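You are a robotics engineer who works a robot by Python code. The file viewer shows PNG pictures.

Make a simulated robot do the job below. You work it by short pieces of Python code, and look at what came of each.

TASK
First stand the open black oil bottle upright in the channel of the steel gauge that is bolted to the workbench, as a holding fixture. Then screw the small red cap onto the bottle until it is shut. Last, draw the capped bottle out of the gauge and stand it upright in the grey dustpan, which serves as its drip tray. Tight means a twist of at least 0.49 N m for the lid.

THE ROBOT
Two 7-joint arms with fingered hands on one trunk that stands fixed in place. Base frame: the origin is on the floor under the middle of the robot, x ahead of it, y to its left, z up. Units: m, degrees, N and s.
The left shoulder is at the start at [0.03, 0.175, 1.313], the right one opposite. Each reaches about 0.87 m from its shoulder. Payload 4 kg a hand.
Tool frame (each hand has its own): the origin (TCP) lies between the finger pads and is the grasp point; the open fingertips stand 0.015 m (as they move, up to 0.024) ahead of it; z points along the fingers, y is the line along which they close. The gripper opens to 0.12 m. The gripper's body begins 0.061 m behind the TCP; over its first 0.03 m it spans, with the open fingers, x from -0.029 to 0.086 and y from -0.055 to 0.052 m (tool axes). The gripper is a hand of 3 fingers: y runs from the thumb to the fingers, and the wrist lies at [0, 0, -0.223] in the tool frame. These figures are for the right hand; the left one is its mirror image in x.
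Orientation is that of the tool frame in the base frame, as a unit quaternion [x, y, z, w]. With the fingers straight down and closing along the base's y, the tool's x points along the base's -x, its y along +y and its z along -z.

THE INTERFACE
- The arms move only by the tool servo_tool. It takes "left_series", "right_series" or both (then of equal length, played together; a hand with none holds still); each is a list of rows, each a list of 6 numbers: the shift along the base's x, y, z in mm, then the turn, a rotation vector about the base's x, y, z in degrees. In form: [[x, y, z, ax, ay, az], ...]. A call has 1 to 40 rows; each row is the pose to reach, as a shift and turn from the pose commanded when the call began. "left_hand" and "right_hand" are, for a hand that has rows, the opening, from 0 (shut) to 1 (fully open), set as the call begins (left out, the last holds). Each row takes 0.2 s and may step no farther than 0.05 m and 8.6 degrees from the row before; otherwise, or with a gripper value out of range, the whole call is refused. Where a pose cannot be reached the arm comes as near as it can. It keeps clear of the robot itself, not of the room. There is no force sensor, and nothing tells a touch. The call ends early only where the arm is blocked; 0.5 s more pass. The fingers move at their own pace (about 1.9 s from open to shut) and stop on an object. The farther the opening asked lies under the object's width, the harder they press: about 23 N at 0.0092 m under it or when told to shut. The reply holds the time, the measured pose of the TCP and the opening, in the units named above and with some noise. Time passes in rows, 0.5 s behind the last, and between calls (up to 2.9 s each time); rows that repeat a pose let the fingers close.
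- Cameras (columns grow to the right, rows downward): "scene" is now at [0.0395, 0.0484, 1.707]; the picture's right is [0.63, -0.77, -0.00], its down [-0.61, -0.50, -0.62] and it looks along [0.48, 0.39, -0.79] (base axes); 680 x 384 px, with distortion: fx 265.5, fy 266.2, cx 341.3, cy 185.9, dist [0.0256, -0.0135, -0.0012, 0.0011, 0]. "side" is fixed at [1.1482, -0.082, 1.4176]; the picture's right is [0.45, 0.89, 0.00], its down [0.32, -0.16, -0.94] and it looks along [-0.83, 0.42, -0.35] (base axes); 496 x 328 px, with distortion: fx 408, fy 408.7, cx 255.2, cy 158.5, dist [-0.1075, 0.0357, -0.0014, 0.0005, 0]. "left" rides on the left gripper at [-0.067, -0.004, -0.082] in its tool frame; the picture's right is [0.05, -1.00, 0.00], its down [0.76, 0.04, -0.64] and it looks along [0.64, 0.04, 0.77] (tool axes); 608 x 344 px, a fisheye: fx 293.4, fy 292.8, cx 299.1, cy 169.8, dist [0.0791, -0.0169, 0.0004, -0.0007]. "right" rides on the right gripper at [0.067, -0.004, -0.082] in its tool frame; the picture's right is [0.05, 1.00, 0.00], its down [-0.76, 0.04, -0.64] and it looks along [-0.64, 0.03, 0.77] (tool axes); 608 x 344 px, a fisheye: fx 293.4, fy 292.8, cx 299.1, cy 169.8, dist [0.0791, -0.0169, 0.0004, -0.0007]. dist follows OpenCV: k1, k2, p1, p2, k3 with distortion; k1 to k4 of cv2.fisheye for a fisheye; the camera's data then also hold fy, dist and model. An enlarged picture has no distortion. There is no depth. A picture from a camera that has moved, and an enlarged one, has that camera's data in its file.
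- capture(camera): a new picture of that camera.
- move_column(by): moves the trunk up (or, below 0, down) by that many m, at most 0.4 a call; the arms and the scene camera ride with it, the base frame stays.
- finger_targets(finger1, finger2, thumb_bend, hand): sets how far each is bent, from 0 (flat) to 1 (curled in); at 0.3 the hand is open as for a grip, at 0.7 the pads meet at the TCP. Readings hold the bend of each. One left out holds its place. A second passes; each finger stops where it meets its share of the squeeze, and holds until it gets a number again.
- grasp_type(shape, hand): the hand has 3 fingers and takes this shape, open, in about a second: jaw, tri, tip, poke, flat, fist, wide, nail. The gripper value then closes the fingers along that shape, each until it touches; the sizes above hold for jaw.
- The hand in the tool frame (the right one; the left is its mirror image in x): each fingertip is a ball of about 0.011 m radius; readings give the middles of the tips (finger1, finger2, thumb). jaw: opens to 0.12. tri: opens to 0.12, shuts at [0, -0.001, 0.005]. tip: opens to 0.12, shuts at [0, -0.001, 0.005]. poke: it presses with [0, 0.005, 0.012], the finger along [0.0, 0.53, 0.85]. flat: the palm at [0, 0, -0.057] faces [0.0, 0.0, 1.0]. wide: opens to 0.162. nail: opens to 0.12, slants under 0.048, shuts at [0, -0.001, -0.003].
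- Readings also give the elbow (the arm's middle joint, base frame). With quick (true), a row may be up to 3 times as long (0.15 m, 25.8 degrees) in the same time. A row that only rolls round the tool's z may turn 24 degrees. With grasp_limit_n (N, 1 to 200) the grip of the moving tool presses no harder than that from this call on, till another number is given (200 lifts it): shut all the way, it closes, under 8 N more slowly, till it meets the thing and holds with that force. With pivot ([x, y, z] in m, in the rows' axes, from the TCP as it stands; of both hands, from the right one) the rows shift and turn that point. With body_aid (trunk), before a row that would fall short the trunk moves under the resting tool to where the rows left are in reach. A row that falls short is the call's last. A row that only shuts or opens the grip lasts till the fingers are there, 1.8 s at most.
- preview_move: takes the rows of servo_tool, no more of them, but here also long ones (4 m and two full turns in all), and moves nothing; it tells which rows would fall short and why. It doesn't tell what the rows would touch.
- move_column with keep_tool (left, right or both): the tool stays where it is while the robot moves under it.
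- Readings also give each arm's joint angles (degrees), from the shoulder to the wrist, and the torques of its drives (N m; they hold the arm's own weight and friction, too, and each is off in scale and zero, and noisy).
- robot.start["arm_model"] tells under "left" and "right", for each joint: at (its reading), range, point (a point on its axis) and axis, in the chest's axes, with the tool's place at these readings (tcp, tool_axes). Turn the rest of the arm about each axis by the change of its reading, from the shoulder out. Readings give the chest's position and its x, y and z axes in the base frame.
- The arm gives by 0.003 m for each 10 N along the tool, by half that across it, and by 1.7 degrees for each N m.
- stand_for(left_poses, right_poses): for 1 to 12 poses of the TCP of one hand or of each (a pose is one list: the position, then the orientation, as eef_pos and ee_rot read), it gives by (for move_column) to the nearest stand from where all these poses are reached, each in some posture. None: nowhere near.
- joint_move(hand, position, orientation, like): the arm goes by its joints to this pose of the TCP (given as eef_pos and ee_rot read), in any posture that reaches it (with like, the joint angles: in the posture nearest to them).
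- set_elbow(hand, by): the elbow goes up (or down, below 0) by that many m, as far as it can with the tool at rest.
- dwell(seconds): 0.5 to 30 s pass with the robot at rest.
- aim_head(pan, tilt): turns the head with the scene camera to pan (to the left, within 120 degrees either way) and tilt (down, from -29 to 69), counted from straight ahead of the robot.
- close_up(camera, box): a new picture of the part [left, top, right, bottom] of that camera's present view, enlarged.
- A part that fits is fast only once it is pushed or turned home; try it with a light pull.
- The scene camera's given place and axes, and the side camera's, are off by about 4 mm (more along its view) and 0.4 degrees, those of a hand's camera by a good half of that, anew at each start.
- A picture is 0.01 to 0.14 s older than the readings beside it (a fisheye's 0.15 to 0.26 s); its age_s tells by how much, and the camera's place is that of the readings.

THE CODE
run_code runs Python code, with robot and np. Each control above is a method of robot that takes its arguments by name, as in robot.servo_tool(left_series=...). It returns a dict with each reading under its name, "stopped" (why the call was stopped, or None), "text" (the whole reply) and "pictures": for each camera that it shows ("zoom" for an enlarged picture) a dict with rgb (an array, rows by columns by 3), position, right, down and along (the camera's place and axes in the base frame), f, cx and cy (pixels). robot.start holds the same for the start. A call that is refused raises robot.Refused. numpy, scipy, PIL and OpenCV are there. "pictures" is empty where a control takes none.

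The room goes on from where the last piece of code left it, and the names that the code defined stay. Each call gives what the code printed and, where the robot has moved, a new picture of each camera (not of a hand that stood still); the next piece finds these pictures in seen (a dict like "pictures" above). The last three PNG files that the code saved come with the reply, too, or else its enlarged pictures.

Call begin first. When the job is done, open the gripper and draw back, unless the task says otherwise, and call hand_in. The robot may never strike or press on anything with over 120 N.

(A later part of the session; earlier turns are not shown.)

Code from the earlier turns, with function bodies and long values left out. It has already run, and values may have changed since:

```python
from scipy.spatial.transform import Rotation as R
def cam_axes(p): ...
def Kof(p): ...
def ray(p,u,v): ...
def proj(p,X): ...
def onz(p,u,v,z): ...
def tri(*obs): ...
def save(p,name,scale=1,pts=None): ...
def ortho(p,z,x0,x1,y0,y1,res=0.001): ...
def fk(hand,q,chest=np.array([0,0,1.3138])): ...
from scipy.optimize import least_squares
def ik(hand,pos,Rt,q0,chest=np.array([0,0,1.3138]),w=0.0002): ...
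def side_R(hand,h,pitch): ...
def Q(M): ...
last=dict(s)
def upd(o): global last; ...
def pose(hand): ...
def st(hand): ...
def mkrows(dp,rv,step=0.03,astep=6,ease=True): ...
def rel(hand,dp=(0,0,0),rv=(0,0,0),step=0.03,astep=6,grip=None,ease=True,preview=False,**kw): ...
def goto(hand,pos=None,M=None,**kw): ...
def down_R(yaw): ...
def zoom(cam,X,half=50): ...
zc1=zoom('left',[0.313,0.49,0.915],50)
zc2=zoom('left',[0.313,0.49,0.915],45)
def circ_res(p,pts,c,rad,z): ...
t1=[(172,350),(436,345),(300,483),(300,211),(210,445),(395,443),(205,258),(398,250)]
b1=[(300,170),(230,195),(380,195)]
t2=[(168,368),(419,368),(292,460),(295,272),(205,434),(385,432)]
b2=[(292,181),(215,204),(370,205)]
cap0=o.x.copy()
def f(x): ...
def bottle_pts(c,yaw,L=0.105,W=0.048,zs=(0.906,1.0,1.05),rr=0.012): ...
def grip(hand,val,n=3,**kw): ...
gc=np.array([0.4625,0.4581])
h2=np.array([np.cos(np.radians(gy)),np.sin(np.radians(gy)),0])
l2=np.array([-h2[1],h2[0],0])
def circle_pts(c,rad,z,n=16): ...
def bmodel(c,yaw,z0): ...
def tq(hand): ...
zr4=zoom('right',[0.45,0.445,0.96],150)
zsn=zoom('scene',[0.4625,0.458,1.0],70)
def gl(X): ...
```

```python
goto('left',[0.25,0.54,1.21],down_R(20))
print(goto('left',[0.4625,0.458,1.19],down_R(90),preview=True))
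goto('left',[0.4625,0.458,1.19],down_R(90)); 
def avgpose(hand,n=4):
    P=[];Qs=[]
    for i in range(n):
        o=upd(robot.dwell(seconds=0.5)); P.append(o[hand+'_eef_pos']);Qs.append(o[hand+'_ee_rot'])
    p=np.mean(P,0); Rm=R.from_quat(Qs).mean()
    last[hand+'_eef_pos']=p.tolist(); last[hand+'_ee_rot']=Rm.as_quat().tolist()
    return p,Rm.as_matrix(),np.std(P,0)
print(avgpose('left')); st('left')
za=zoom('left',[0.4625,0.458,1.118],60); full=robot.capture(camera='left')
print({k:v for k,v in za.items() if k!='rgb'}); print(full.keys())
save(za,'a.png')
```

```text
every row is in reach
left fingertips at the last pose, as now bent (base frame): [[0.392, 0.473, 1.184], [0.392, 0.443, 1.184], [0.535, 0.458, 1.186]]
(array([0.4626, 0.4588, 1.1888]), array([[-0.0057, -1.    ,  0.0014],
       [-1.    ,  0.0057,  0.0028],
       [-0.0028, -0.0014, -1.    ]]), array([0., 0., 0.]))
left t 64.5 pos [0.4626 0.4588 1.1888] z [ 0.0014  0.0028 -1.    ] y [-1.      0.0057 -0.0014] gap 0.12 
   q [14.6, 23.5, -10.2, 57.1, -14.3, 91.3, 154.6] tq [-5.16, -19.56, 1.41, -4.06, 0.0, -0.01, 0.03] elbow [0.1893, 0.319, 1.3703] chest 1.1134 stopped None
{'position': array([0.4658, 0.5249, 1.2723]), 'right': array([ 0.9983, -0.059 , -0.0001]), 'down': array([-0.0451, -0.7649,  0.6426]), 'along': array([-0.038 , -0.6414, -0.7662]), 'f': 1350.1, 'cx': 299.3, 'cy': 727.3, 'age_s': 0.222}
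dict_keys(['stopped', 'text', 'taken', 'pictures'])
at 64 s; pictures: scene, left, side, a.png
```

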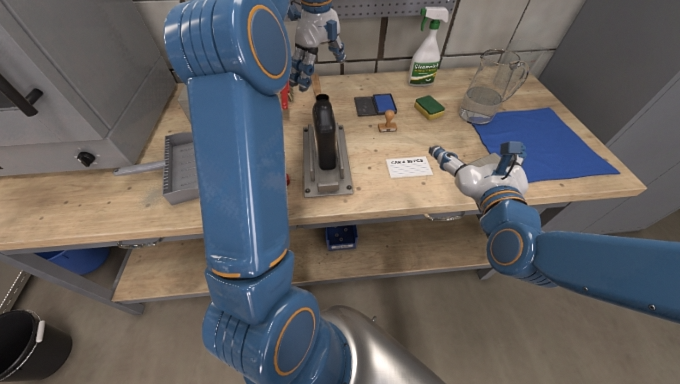

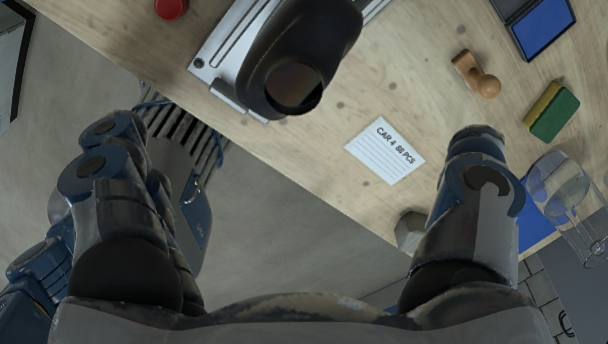

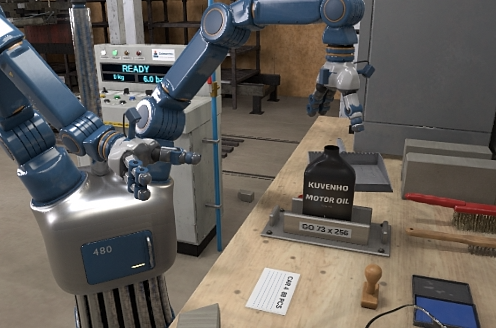

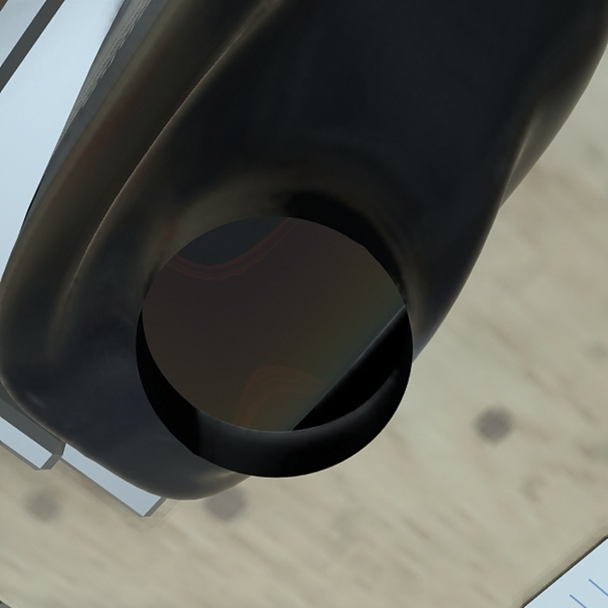

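```python
views=[(za,pose('left'))]
for k in range(3):
    rel('left',rv=[0,0,-90],astep=12); st('left')
    z_=zoom('left',[0.4625,0.458,1.118],60); views.append((z_,pose('left')))
    save(z_,'n%d.png'%k)
```

```text
left t 66.9 pos [0.4635 0.4583 1.189 ] z [ 0.002 -0.004 -1.   ] y [ 0.002  1.    -0.004] gap 0.12 
   q [24.2, 23.5, 5.7, 57.2, -20.9, 92.3, 68.6] tq [-5.49, -20.03, 1.94, -3.89, -0.03, 0.01, -0.01] elbow [0.1843, 0.3377, 1.3644] chest 1.1138 stopped None
left t 69.4 pos [0.4631 0.4581 1.1889] z [-0.0014 -0.0014 -1.    ] y [ 1.     -0.     -0.0014] gap 0.12 
   q [30.6, 24.0, 16.8, 57.2, -26.1, 93.7, -18.5] tq [-4.27, -21.78, 2.69, -3.37, 0.02, -0.14, 0.01] elbow [0.1784, 0.3455, 1.3583] chest 1.1138 stopped None
left t 71.9 pos [0.4609 0.4572 1.1895] z [-0.006  0.002 -1.   ] y [-0.    -1.    -0.002] gap 0.12 
   q [38.5, 25.5, 31.2, 57.0, -33.0, 95.9, -105.2] tq [-4.62, -22.46, 3.09, -3.24, 0.08, -0.09, 0.09] elbow [0.1765, 0.3584, 1.3483] chest 1.1133 stopped None
at 72 s; pictures: scene, left, side, n0.png, n1.png, n2.png
```

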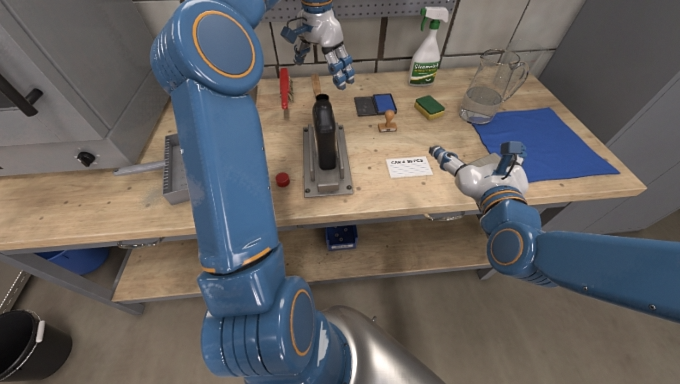

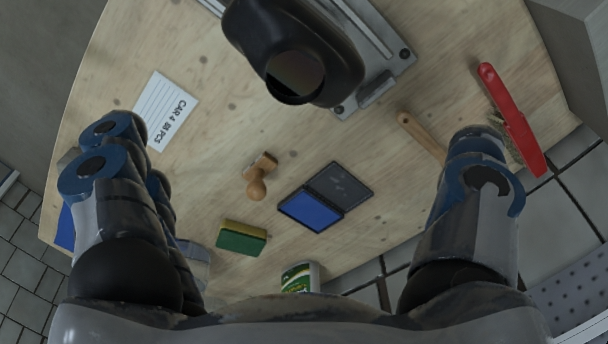

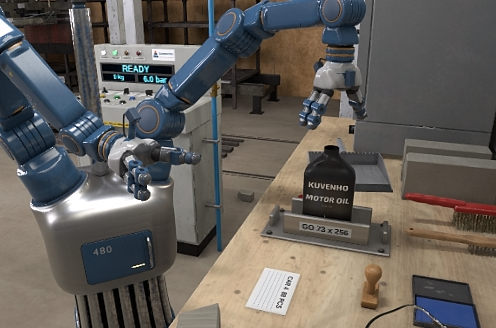

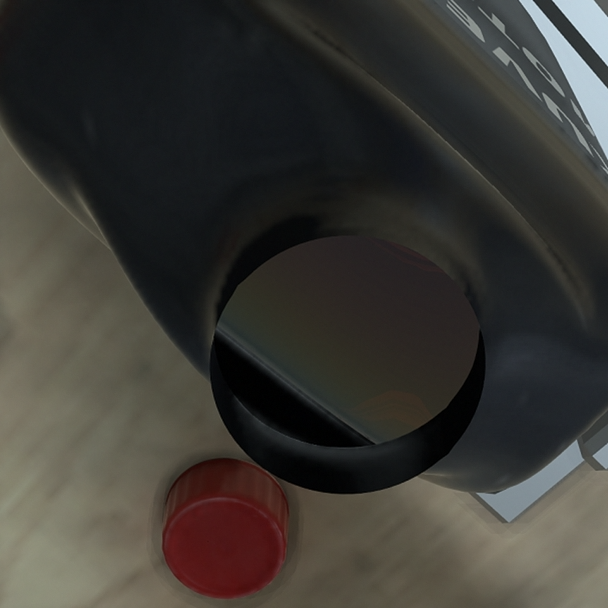

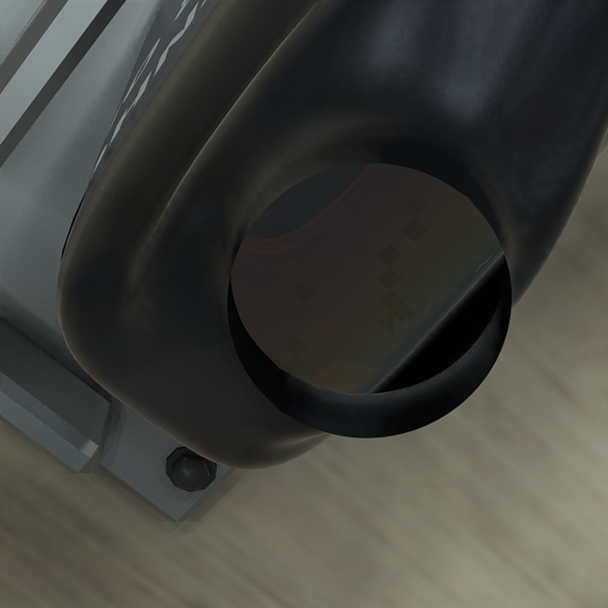

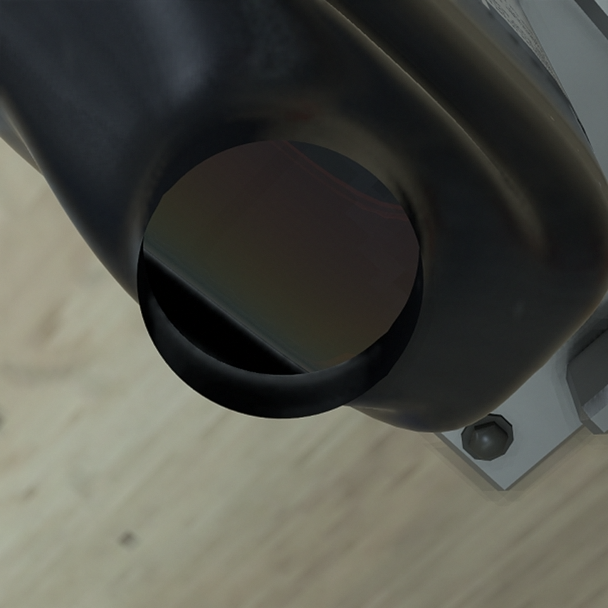

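```python
NP=[[(136,346),(412,350),(275,477),(278,217),(200,240),(350,238),(176,440),(372,440)],
    [(211,366),(485,360),(348,494),(348,236),(270,260),(420,255),(250,456),(445,455)],
    [(228,298),(511,300),(370,438),(370,163),(290,186),(450,187),(270,397),(470,398)],
    [(137,280),(422,278),(280,419),(282,141),(200,166),(360,163),(180,378),(380,378)]]
for z in [1.114,1.118,1.122]:
    C=[]
    for (p,(tp,M)),pts in zip(views,NP):
        o=least_squares(lambda x:circ_res(p,pts,x[:2],x[2],z),[0.46,0.458,0.017]); C.append(o.x)
    C=np.array(C); m=C[:,:2].mean(0)
    print(z,'mean',m,gl(m),'r',C[:,2])
    print('  bias in tool',[ (M.T@np.r_[c[:2]-m,0])[:2] for c,(p,(tp,M)) in zip(C,views)])
print('bolts',gl(onz(views[2][0],190,468,0.913)),gl(onz(views[3][0],487,437,0.913)))
print('cap',onz(views[1][0],224,547,0.925))
print(tri((zsn,503/1.5,137/1.5),(seen['side'],331,148)))
```

```text
1.114 mean [0.4569 0.4549] [-0.0063  0.0016] r [0.0171 0.0172 0.0172 0.0171]
  bias in tool [array([ 0.0022, -0.0015]), array([ 0.0027, -0.0015]), array([ 0.0034, -0.0017]), array([ 0.0029, -0.0003])]
1.118 mean [0.457  0.4549] [-0.0061  0.0016] r [0.0167 0.0167 0.0168 0.0167]
  bias in tool [array([ 0.0004, -0.0016]), array([ 0.001 , -0.0016]), array([ 0.0017, -0.0018]), array([ 0.0012, -0.0004])]
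1.122 mean [0.4571 0.455 ] [-0.006   0.0016] r [0.0162 0.0163 0.0164 0.0163]
  bias in tool [array([-0.0013, -0.0017]), array([-0.0008, -0.0017]), array([-0.0001, -0.0019]), array([-0.0006, -0.0004])]
bolts [0.1241 0.0619] [ 0.1246 -0.0555]
cap [0.3117 0.493  0.925 ]
(array([0.4615, 0.4547, 1.1202]), [0.0016, 0.0016])
at 72 s; pictures: none, as the robot has not moved
```

```python
neck=np.array([0.457,0.4549,1.118])
rel('left',rv=[0,0,270],astep=16); 
goto('left',[0.3105,0.492,1.19],down_R(90),grip=0.55); st('left')
print(goto('left',[0.3105,0.492,0.92],down_R(90),preview=True))
goto('left',[0.3105,0.492,0.965],down_R(90),step=0.025); st('left'); print(last['left_fingertips'])
zc3=zoom('left',[0.3105,0.492,0.915],70); pc3=pose('left')
save(zc3,'a.png')
```

```text
left t 79.1 pos [0.3103 0.4934 1.1888] z [ 0.0028 -0.     -1.    ] y [-1.      0.0028 -0.0028] gap 0.0663 
   q [21.0, 0.4, -14.0, 85.6, -16.3, 82.3, 145.3] tq [-2.21, -12.29, 2.0, -4.08, -0.08, 0.03, 0.1] elbow [0.0629, 0.3108, 1.4176] chest 1.1116 stopped None
every row is in reach
left fingertips at the last pose, as now bent (base frame): [[0.267, 0.506, 0.916], [0.267, 0.476, 0.916], [0.356, 0.491, 0.918]]
left t 81.9 pos [0.309  0.4916 0.9655] z [-0.0028 -0.0028 -1.    ] y [-1.     -0.0085  0.0028] gap 0.0657 
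   q [27.4, 14.0, -19.4, 109.4, -13.4, 43.6, 143.4] tq [-2.76, -15.93, 0.97, -3.43, 0.06, -0.13, -0.02] elbow [0.1251, 0.3401, 1.3866] chest 1.1116 stopped None
[[-0.0148, 0.0424, 0.0049], [0.0154, 0.0433, 0.0052], [0.0006, -0.0449, 0.0033]]
at 82 s; pictures: scene, left, side, a.png
```

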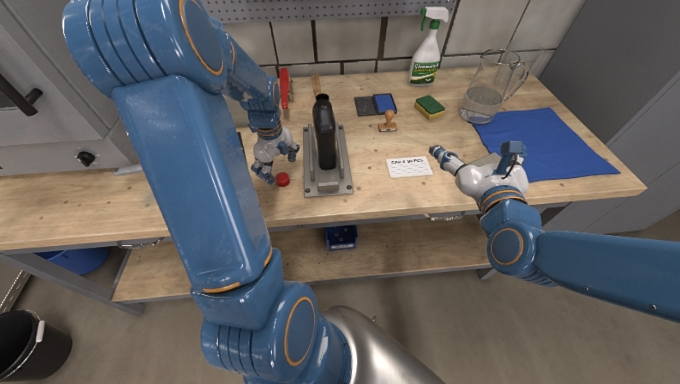

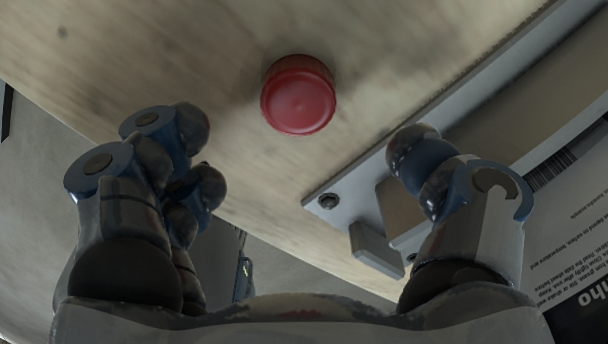

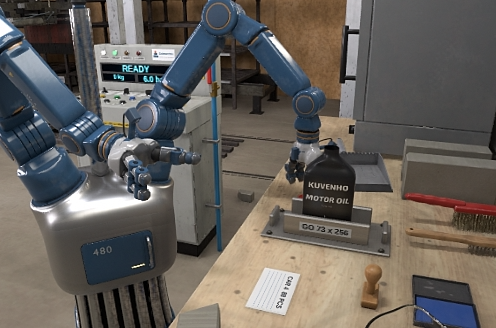

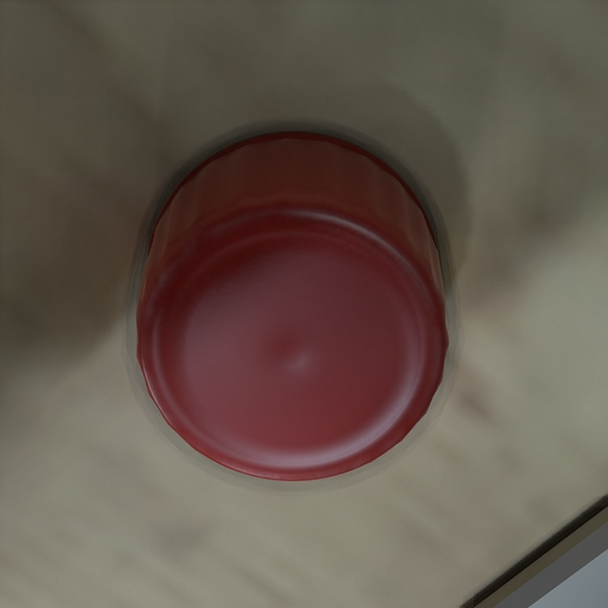

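```python
t3=[(137,345),(448,340),(292,480),(292,202),(182,438),(405,436)]
b3=[(292,131),(200,165),(385,163)]
for zt in [0.923,0.925,0.927]:
    o=least_squares(lambda x:np.r_[circ_res(zc3,t3,x[:2],x[2],zt),circ_res(zc3,b3,x[:2],x[2],x[3])],[0.31,0.49,0.018,0.903])
    print(zt,o.x,'tool',pc3[1].T@(np.r_[o.x[:2],zt]-pc3[0]))
def f(x): return np.r_[circ_res(zc1,t1,x[:2],x[2],x[3]),circ_res(zc1,b1,x[:2],x[2],x[4]),circ_res(zc2,t2,x[:2],x[2],x[3]),circ_res(zc2,b2,x[:2],x[2],x[4])]
print(cap0)
```

```text
0.923 [0.3088 0.4925 0.0181 0.9001] tool [-0.001   0.0001  0.0425]
0.925 [0.3089 0.4936 0.0178 0.9024] tool [-0.0021 -0.      0.0405]
0.927 [0.3089 0.4946 0.0175 0.9048] tool [-0.0031 -0.0001  0.0385]
[0.3093 0.4912 0.0183 0.9252 0.9031]
at 82 s; pictures: none, as the robot has not moved
```

```python
rel('left',[-0.001,0.002,-0.030],step=0.01); print(pose('left')[0],tq('left'))
rel('left',[0,0,-0.0125],step=0.004); print(pose('left')[0],tq('left'))
zc4=zoom('left',[0.3095,0.4935,0.915],110); pc4=pose('left')
zs=zoom('scene',[0.3095,0.4935,0.925],30)
save(zc4,'a.png');save(zs,'b.png')
```

```text
[0.3097 0.4921 0.9353] [ -3.26 -17.55   0.68  -2.86   0.02  -0.12   0.03]
[0.3086 0.4937 0.9231] [ -3.52 -17.46   0.84  -2.72  -0.08  -0.13   0.04]
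at 85 s; pictures: scene, left, side, a.png, b.png
```

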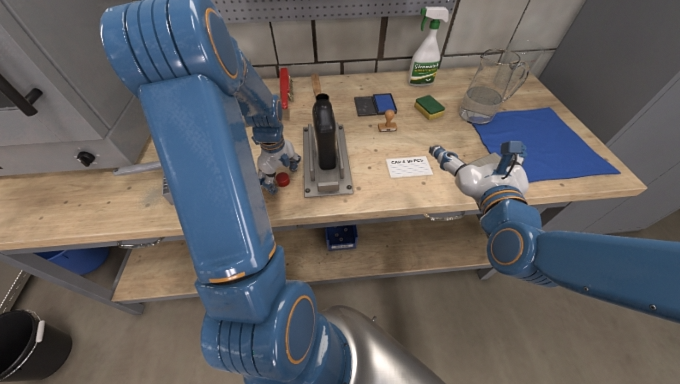

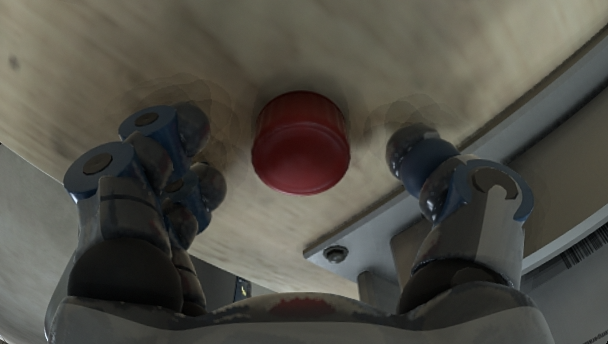

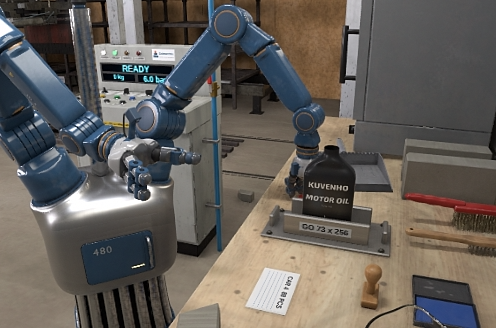

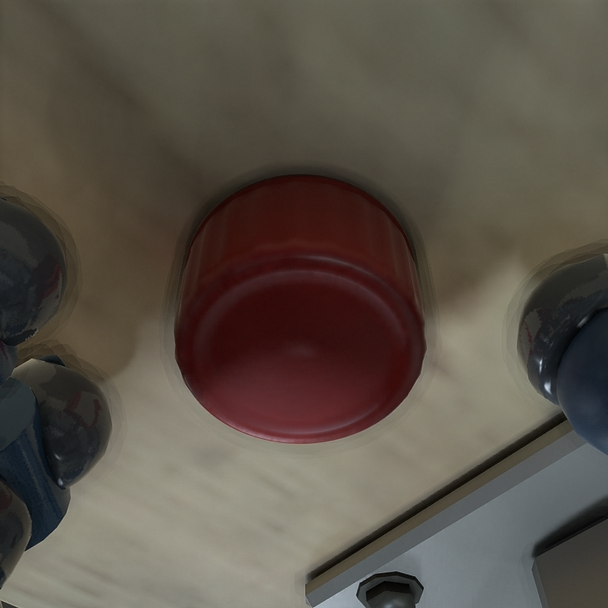

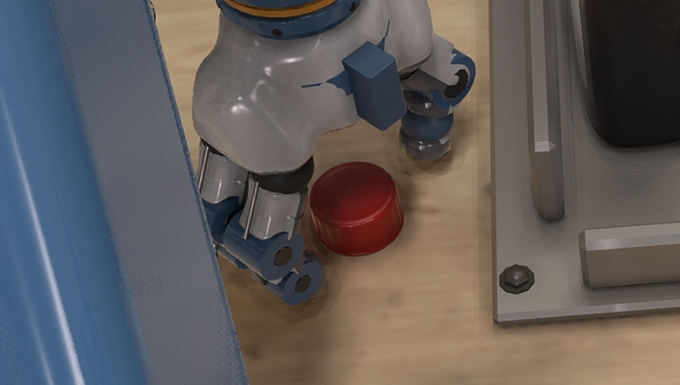

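```python
def cap_tool(p,ps,top,bot,h=0.022,rad=0.018):
    tp,M=ps
    def res(pts,c,z):
        out=[]
        for u,v in pts:
            o,d=ray(p,u,v); o=M.T@(o-tp); d=M.T@d; X=o+d*(z-o[2])/d[2]; out.append(np.linalg.norm(X[:2]-c)-rad)
        return out
    o=least_squares(lambda x:np.r_[res(top,x[:2],x[2]),res(bot,x[:2],x[3])],[0,0,0,0.02]); return o.x,np.abs(o.fun).max()
t4=[(175,345),(426,345),(300,444),(302,254),(213,412),(388,412)]; b4=[(302,174),(225,203),(382,203)]
print(cap_tool(zc4,pc4,t4,b4))
rel('left',[0,0,-0.001])
grip('left',0.4,3)
grip('left',0.0,10,grasp_limit_n=6)
zc5=zoom('left',[0.3095,0.4935,0.915],110); pc5=pose('left')
grip('left',0.0,5,grasp_limit_n=200); st('left')
zc6=zoom('left',[0.3095,0.4935,0.915],110); pc6=pose('left')
save(zc5,'a.png');save(zc6,'b.png')
```

```text
(array([ 0.0031, -0.0005,  0.0015,  0.0253]), np.float64(0.0006467643874918869))
left gap 0.0493 bend [0.54, 0.54, 0.53] tips [[-0.0152, 0.0334, 0.0037], [0.0143, 0.034, 0.0033], [-0.0001, -0.036, 0.0032]] stopped None
left gap 0.0325 bend [0.6, 0.6, 0.59] tips [[-0.0157, 0.0265, 0.0052], [0.0152, 0.0254, 0.005], [-0.0007, -0.028, 0.003]] stopped None
left gap 0.0316 bend [0.61, 0.61, 0.6] tips [[-0.0161, 0.0254, 0.0039], [0.0163, 0.0246, 0.0039], [0.0001, -0.0262, 0.0021]] stopped None
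left t 91.6 pos [0.3088 0.4936 0.9229] z [ 0. -0. -1.] y [-1.     -0.0085  0.    ] gap 0.0316 
   q [29.4, 19.2, -19.7, 110.6, -11.8, 36.9, 141.7] tq [-3.59, -17.55, 0.73, -2.86, 0.0, -0.06, 0.02] elbow [0.1468, 0.3532, 1.3722] chest 1.1116 stopped None
at 92 s; pictures: scene, left, side, a.png, b.png
```

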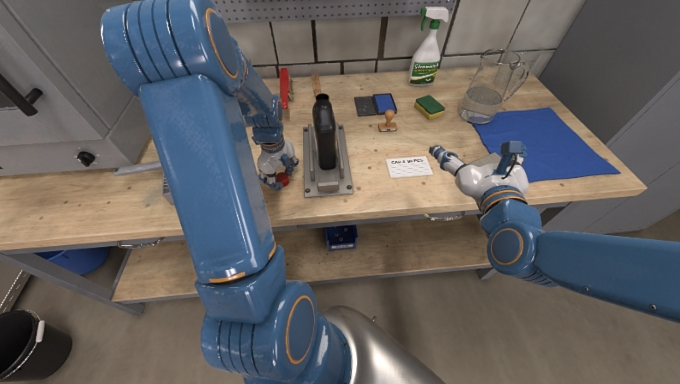

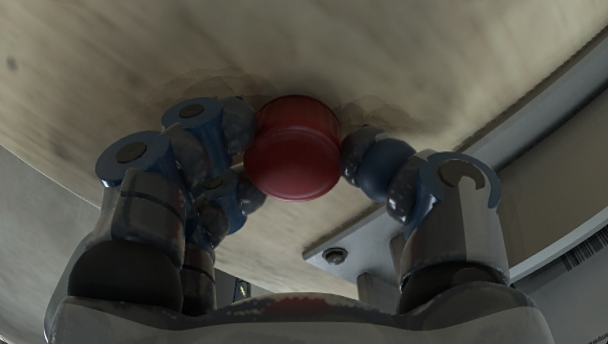

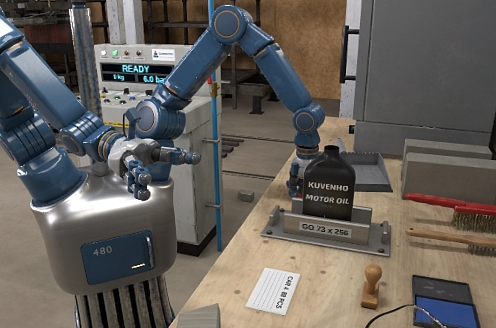

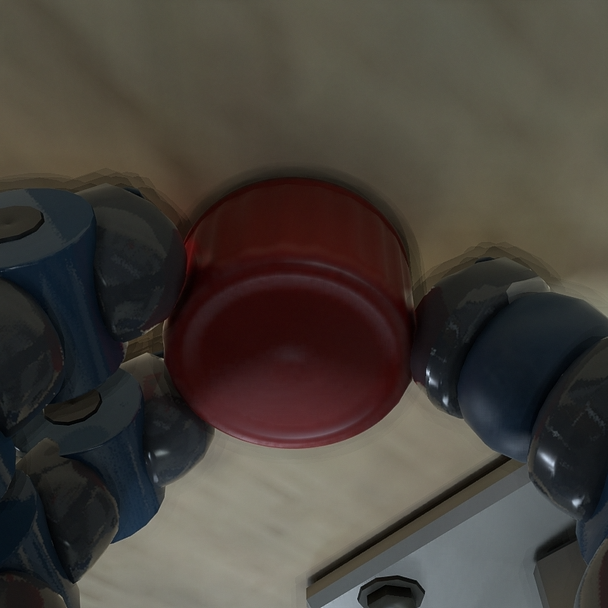

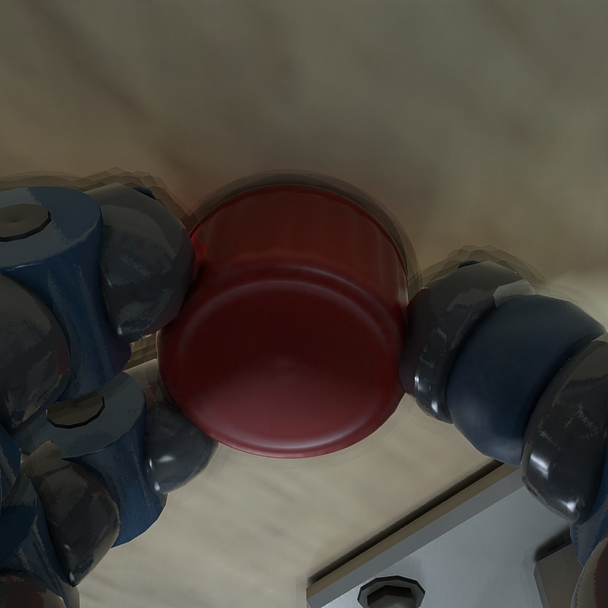

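```python
rel('left',[0,0,0.02],step=0.006)
rel('left',[0,0,0.23],step=0.03)
capT=np.array([0,0.0015,0.019])  # cap's bottom centre in the tool frame
M90=down_R(90)
goto('left',neck+[0,0,0.05]-M90@capT,M90,step=0.02)
goto('left',neck+[0,0,0.012]-M90@capT,M90,step=0.01); st('left'); print(last['left_fingertips'])
def look3(tag=''):
    a=zoom('left',neck+[0,0,0.01],100); b=zoom('side',neck+[0,0,0.012],27); c=zoom('scene',neck+[0,0,0.012],32)
    save(a,'a.png');save(b,'b.png',1.6);save(c,'c.png',1.4); return a,b,c,pose('left')
L1=look3()
```

```text
left t 100.2 pos [0.4588 0.4571 1.15  ] z [ 0.0043  0.0042 -1.    ] y [-1.      0.0057 -0.0042] gap 0.031 
   q [15.7, 21.8, -10.0, 66.8, -14.6, 83.2, 155.5] tq [-4.3, -17.66, 1.44, -3.06, 0.09, 0.08, 0.03] elbow [0.1807, 0.3226, 1.3771] chest 1.1118 stopped None
[[-0.0148, 0.0241, 0.0036], [0.0146, 0.0251, 0.0044], [-0.0004, -0.0257, 0.0028]]
at 100 s; pictures: scene, left, side, a.png, b.png, c.png
```

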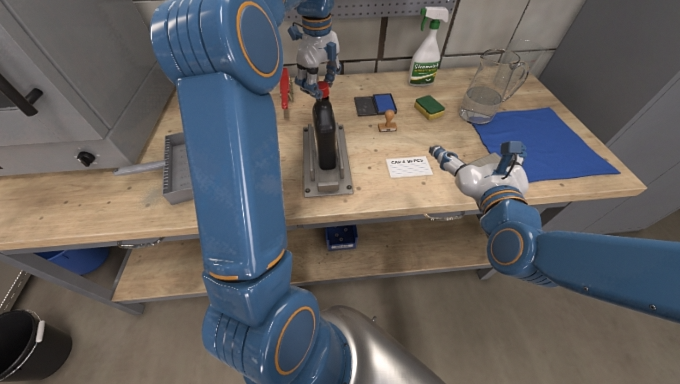

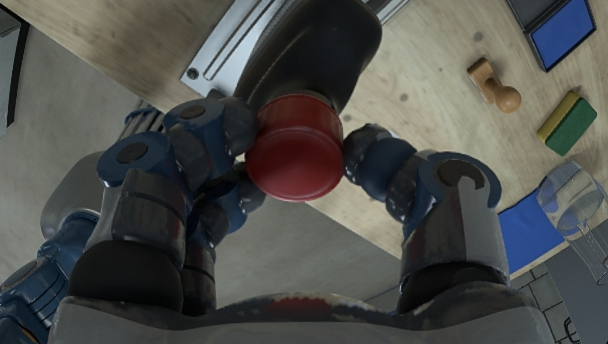

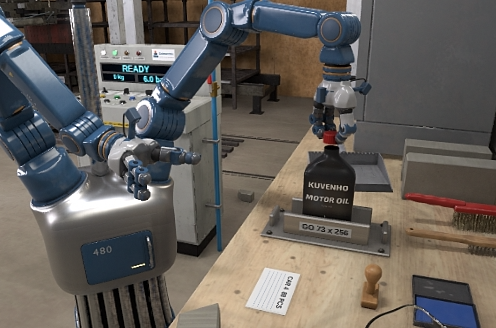

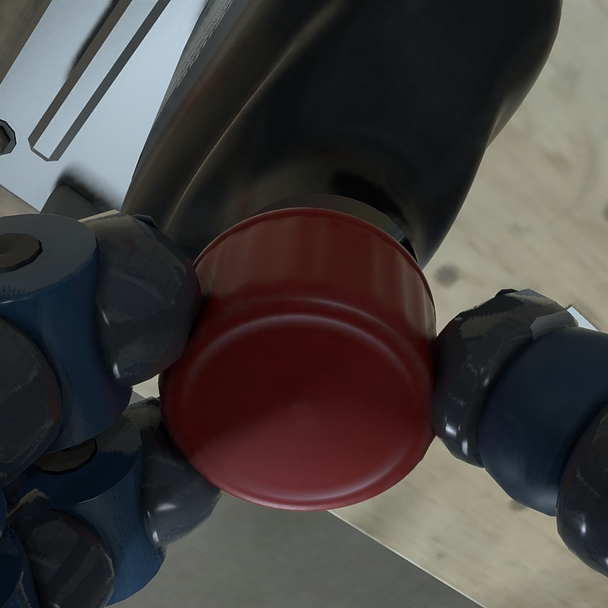

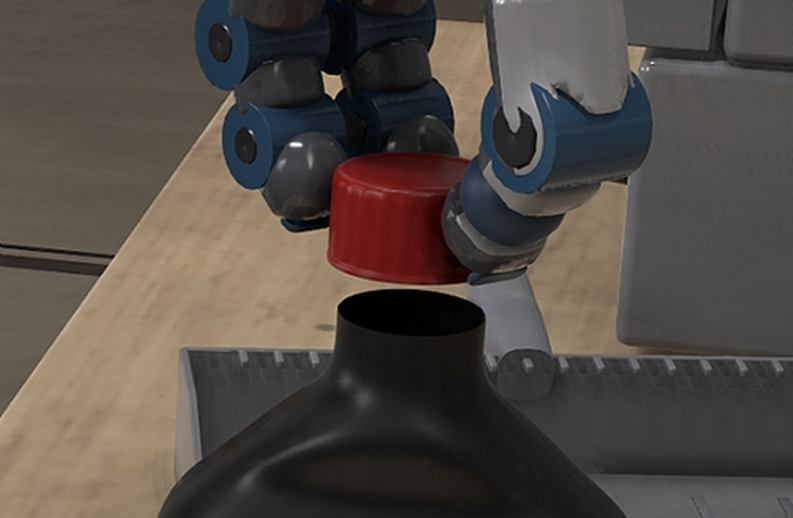

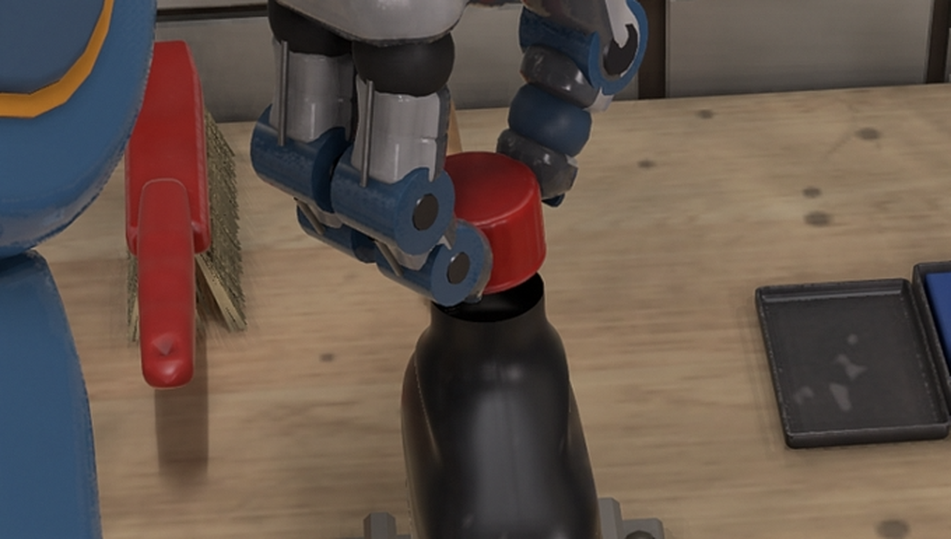

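```python
a,b,c,ps=L1
t5=[(160,405),(439,400),(300,511),(303,300),(205,479),(398,476)]; b5=[(303,207),(222,240),(388,238)]
print('held',cap_tool(a,ps,t5,b5)); print('on table',cap_tool(zc4,pc4,t4,b4))
def sil(p,cbot,r=0.0183,h=0.022):
    return np.r_[circle_pts(cbot,r,cbot[2],24),circle_pts(cbot,r-0.0007,cbot[2]+h-0.001,24)]
# neck in the two fixed cameras
ns=[(337/1.6,313/1.6),(485/1.6,314/1.6),(411/1.6,289/1.6),(411/1.6,336/1.6)]
nc=[(431/1.4,300/1.4),(545/1.4,290/1.4),(490/1.4,322/1.4)]
cs=[(328/1.6,258/1.6),(360/1.6,277/1.6),(410/1.6,284/1.6),(460/1.6,281/1.6)]
cc=[(546/1.4,253/1.4),(525/1.4,282/1.4),(492/1.4,292/1.4)]
for nm,p,n_,c_ in [('side',b,ns,cs),('scene',c,nc,cc)]:
    on=least_squares(lambda x:circ_res(p,n_,x,0.0167,1.118),neck[:2]).x
    for z in [1.129,1.130,1.131,1.132]:
        oc=least_squares(lambda x:circ_res(p,c_,x,0.0183,z),on).x
        print(nm,z,on,'cap-neck',oc-on)
```

```text
held (array([ 0.0022,  0.0027, -0.0009,  0.0228]), np.float64(0.0005790549396510018))
on table (array([ 0.0031, -0.0005,  0.0015,  0.0253]), np.float64(0.0006467643874918869))
side 1.129 [0.4568 0.4587] cap-neck [-0.0056  0.0022]
side 1.13 [0.4568 0.4587] cap-neck [-0.0032  0.0004]
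side 1.131 [0.4568 0.4587] cap-neck [-0.0008 -0.0014]
side 1.132 [0.4568 0.4587] cap-neck [ 0.0016 -0.0032]
scene 1.129 [0.4649 0.4588] cap-neck [-0.0003  0.0004]
scene 1.13 [0.4649 0.4588] cap-neck [-0.0014 -0.0006]
scene 1.131 [0.4649 0.4588] cap-neck [-0.0025 -0.0017]
scene 1.132 [0.4649 0.4588] cap-neck [-0.0036 -0.0027]
at 100 s; pictures: none, as the robot has not moved
```

```python
rel('left',[0.0015,0.0003,-0.0095],step=0.003); st('left')
L2=look3()
```

```text
left t 101.5 pos [0.4581 0.4577 1.1467] z [ 0.0113  0.0056 -0.9999] y [-0.9999  0.0057 -0.0113] gap 0.0326 
   q [15.9, 22.0, -10.1, 67.1, -14.4, 82.2, 155.3] tq [-1.82, -9.25, 0.38, -0.62, 0.15, -0.23, -0.03] elbow [0.1773, 0.3238, 1.373] chest 1.113 stopped None
at 102 s; pictures: scene, left, side, a.png, b.png, c.png
```

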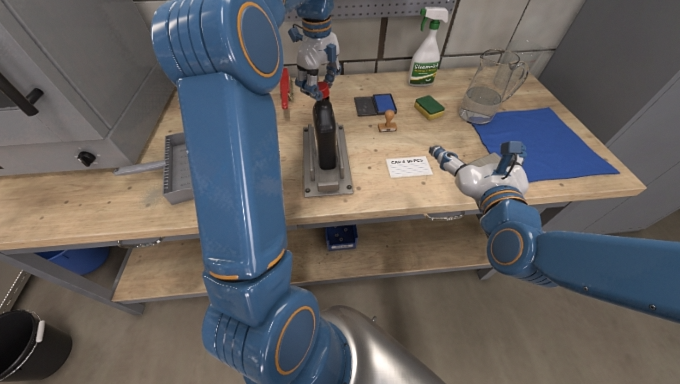

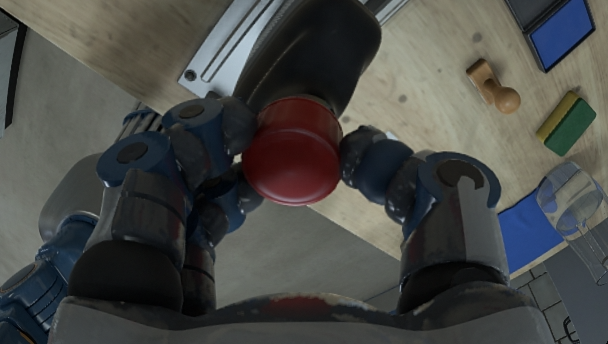

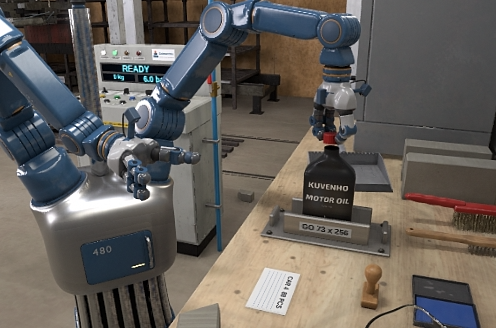

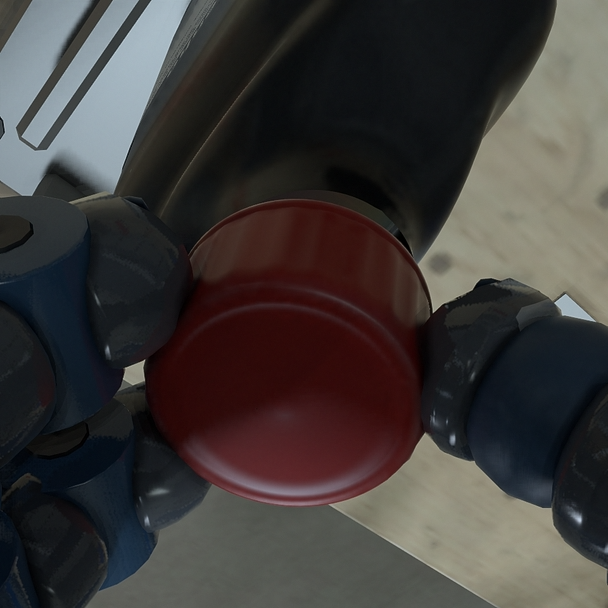

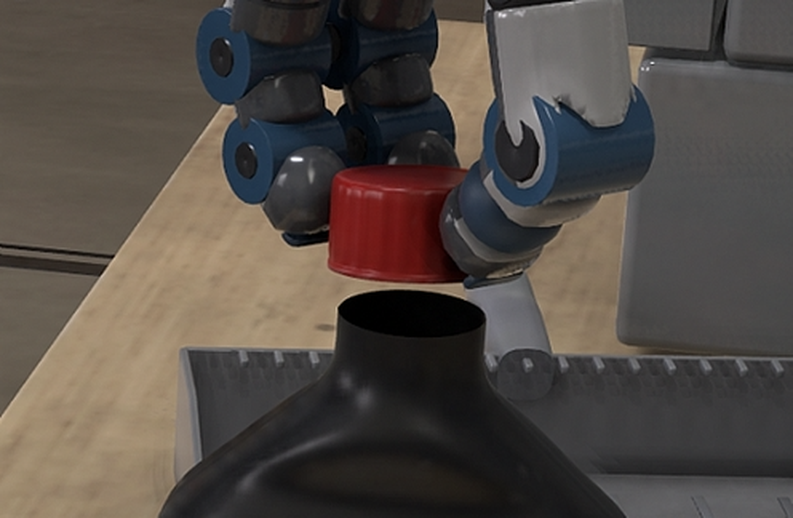

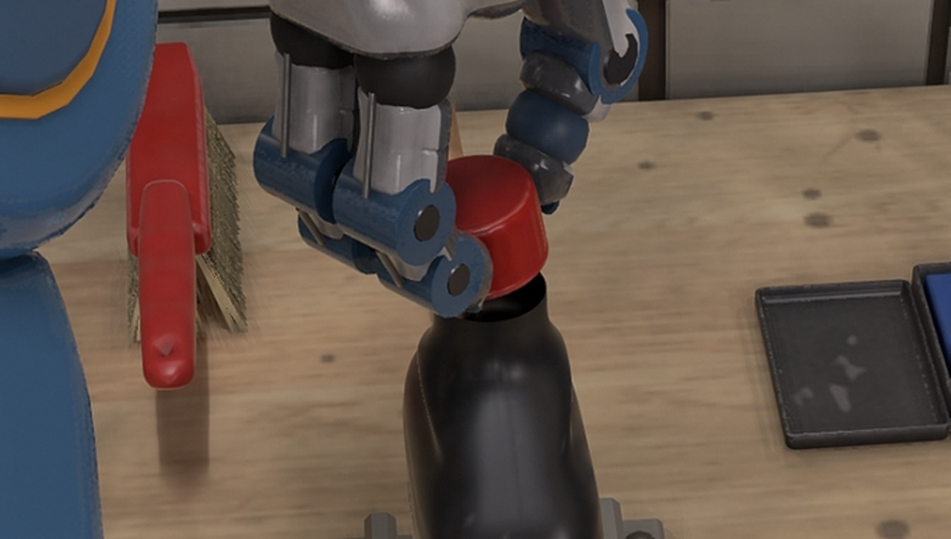

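```python
print(last['left_fingertips'])
rel('left',[0,0,0.014],step=0.003); st('left'); print(last['left_fingertips'])
L3=look3()
```

```text
[[-0.0148, 0.0241, 0.0036], [0.0143, 0.0257, 0.004], [-0.0001, -0.0236, 0.0014]]
left t 103.3 pos [0.4598 0.4578 1.1534] z [-0.0014  0.0014 -1.    ] y [-1.      0.0085  0.0014] gap 0.031 
   q [15.5, 22.2, -10.2, 65.6, -14.5, 84.1, 155.3] tq [-5.12, -18.83, 1.57, -4.03, 0.01, -0.01, 0.0] elbow [0.1818, 0.3213, 1.3737] chest 1.1124 stopped None
[[-0.0149, 0.0245, 0.004], [0.0157, 0.0248, 0.0045], [-0.0005, -0.0259, 0.0026]]
at 103 s; pictures: scene, left, side, a.png, b.png, c.png
```

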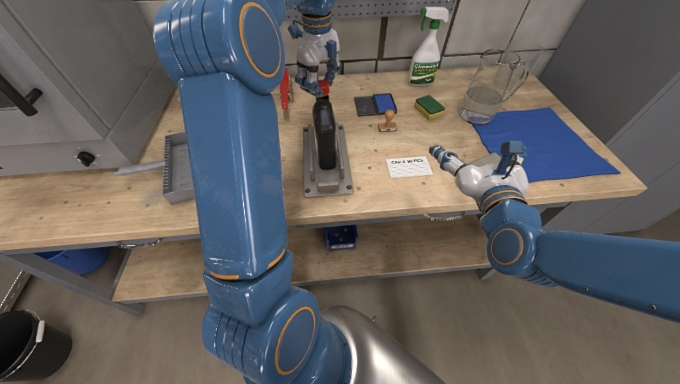

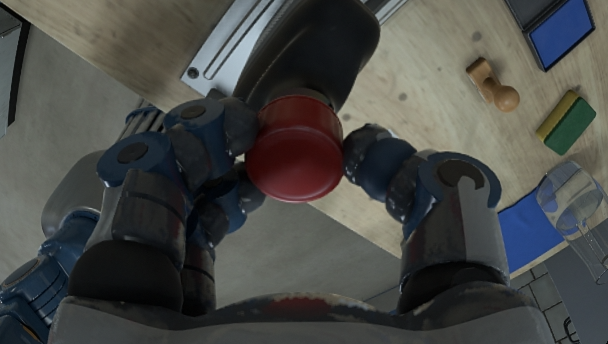

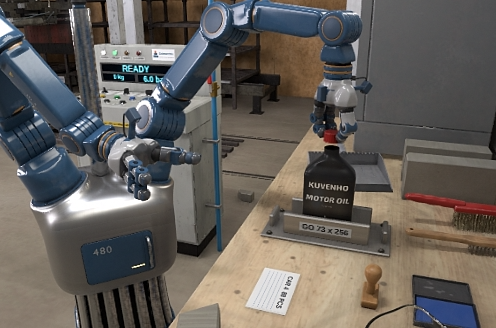

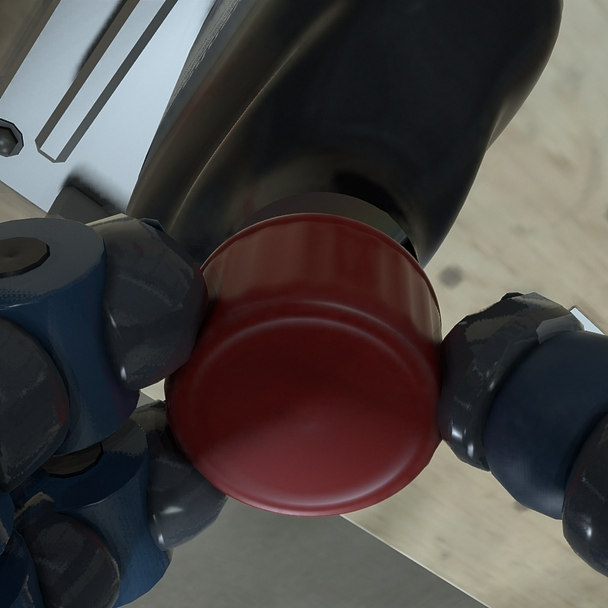

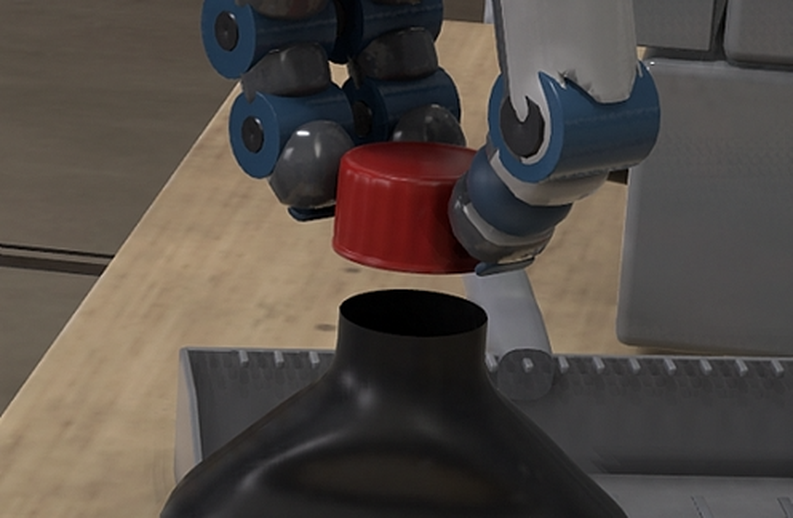

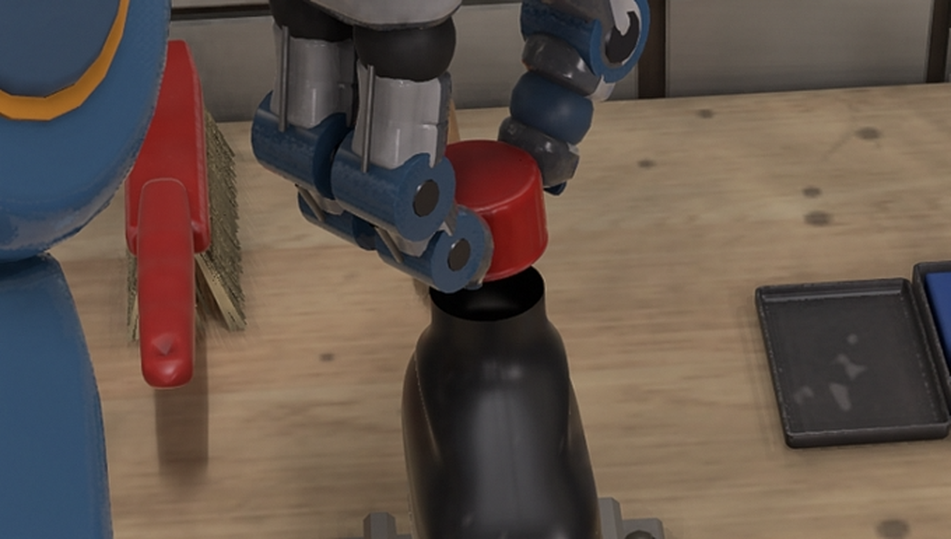

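```python
Mo=side_R('right',80,-10)
camp=neck+np.array([-0.24*np.cos(np.radians(80)),-0.24*np.sin(np.radians(80)),0.055])
To=camp-Mo@np.array([0.067,-0.004,-0.082]); print(To)
print(goto('right',To-[0,0.1,0],Mo,preview=True)); print(goto('right',To,Mo,preview=True))
goto('right',To-[0,0.1,0],Mo); goto('right',To,Mo,step=0.02); st('right')
zr=zoom('right',neck+[0,0,0.015],50)
save(zr,'a.png',1.5)
```

```text
[0.4353 0.3088 1.1213]
every row is in reach
right fingertips at the last pose, as now bent (base frame): [[0.504, 0.2, 1.138], [0.505, 0.205, 1.108], [0.365, 0.226, 1.123]]
every row is in reach
right fingertips at the last pose, as now bent (base frame): [[0.504, 0.3, 1.138], [0.505, 0.305, 1.108], [0.365, 0.326, 1.123]]
right t 107.8 pos [0.4343 0.3086 1.1216] z [0.174  0.9686 0.1774] y [ 0.9841 -0.1774  0.0032] gap 0.1193 
   q [-17.4, 58.7, 20.6, 103.3, -56.7, -54.9, 92.3] tq [-5.43, -15.79, 4.72, -3.97, 0.07, -1.2, -0.11] elbow [0.3143, -0.1281, 1.2848] chest 1.1127 stopped None
at 108 s; pictures: scene, right, side, a.png
```

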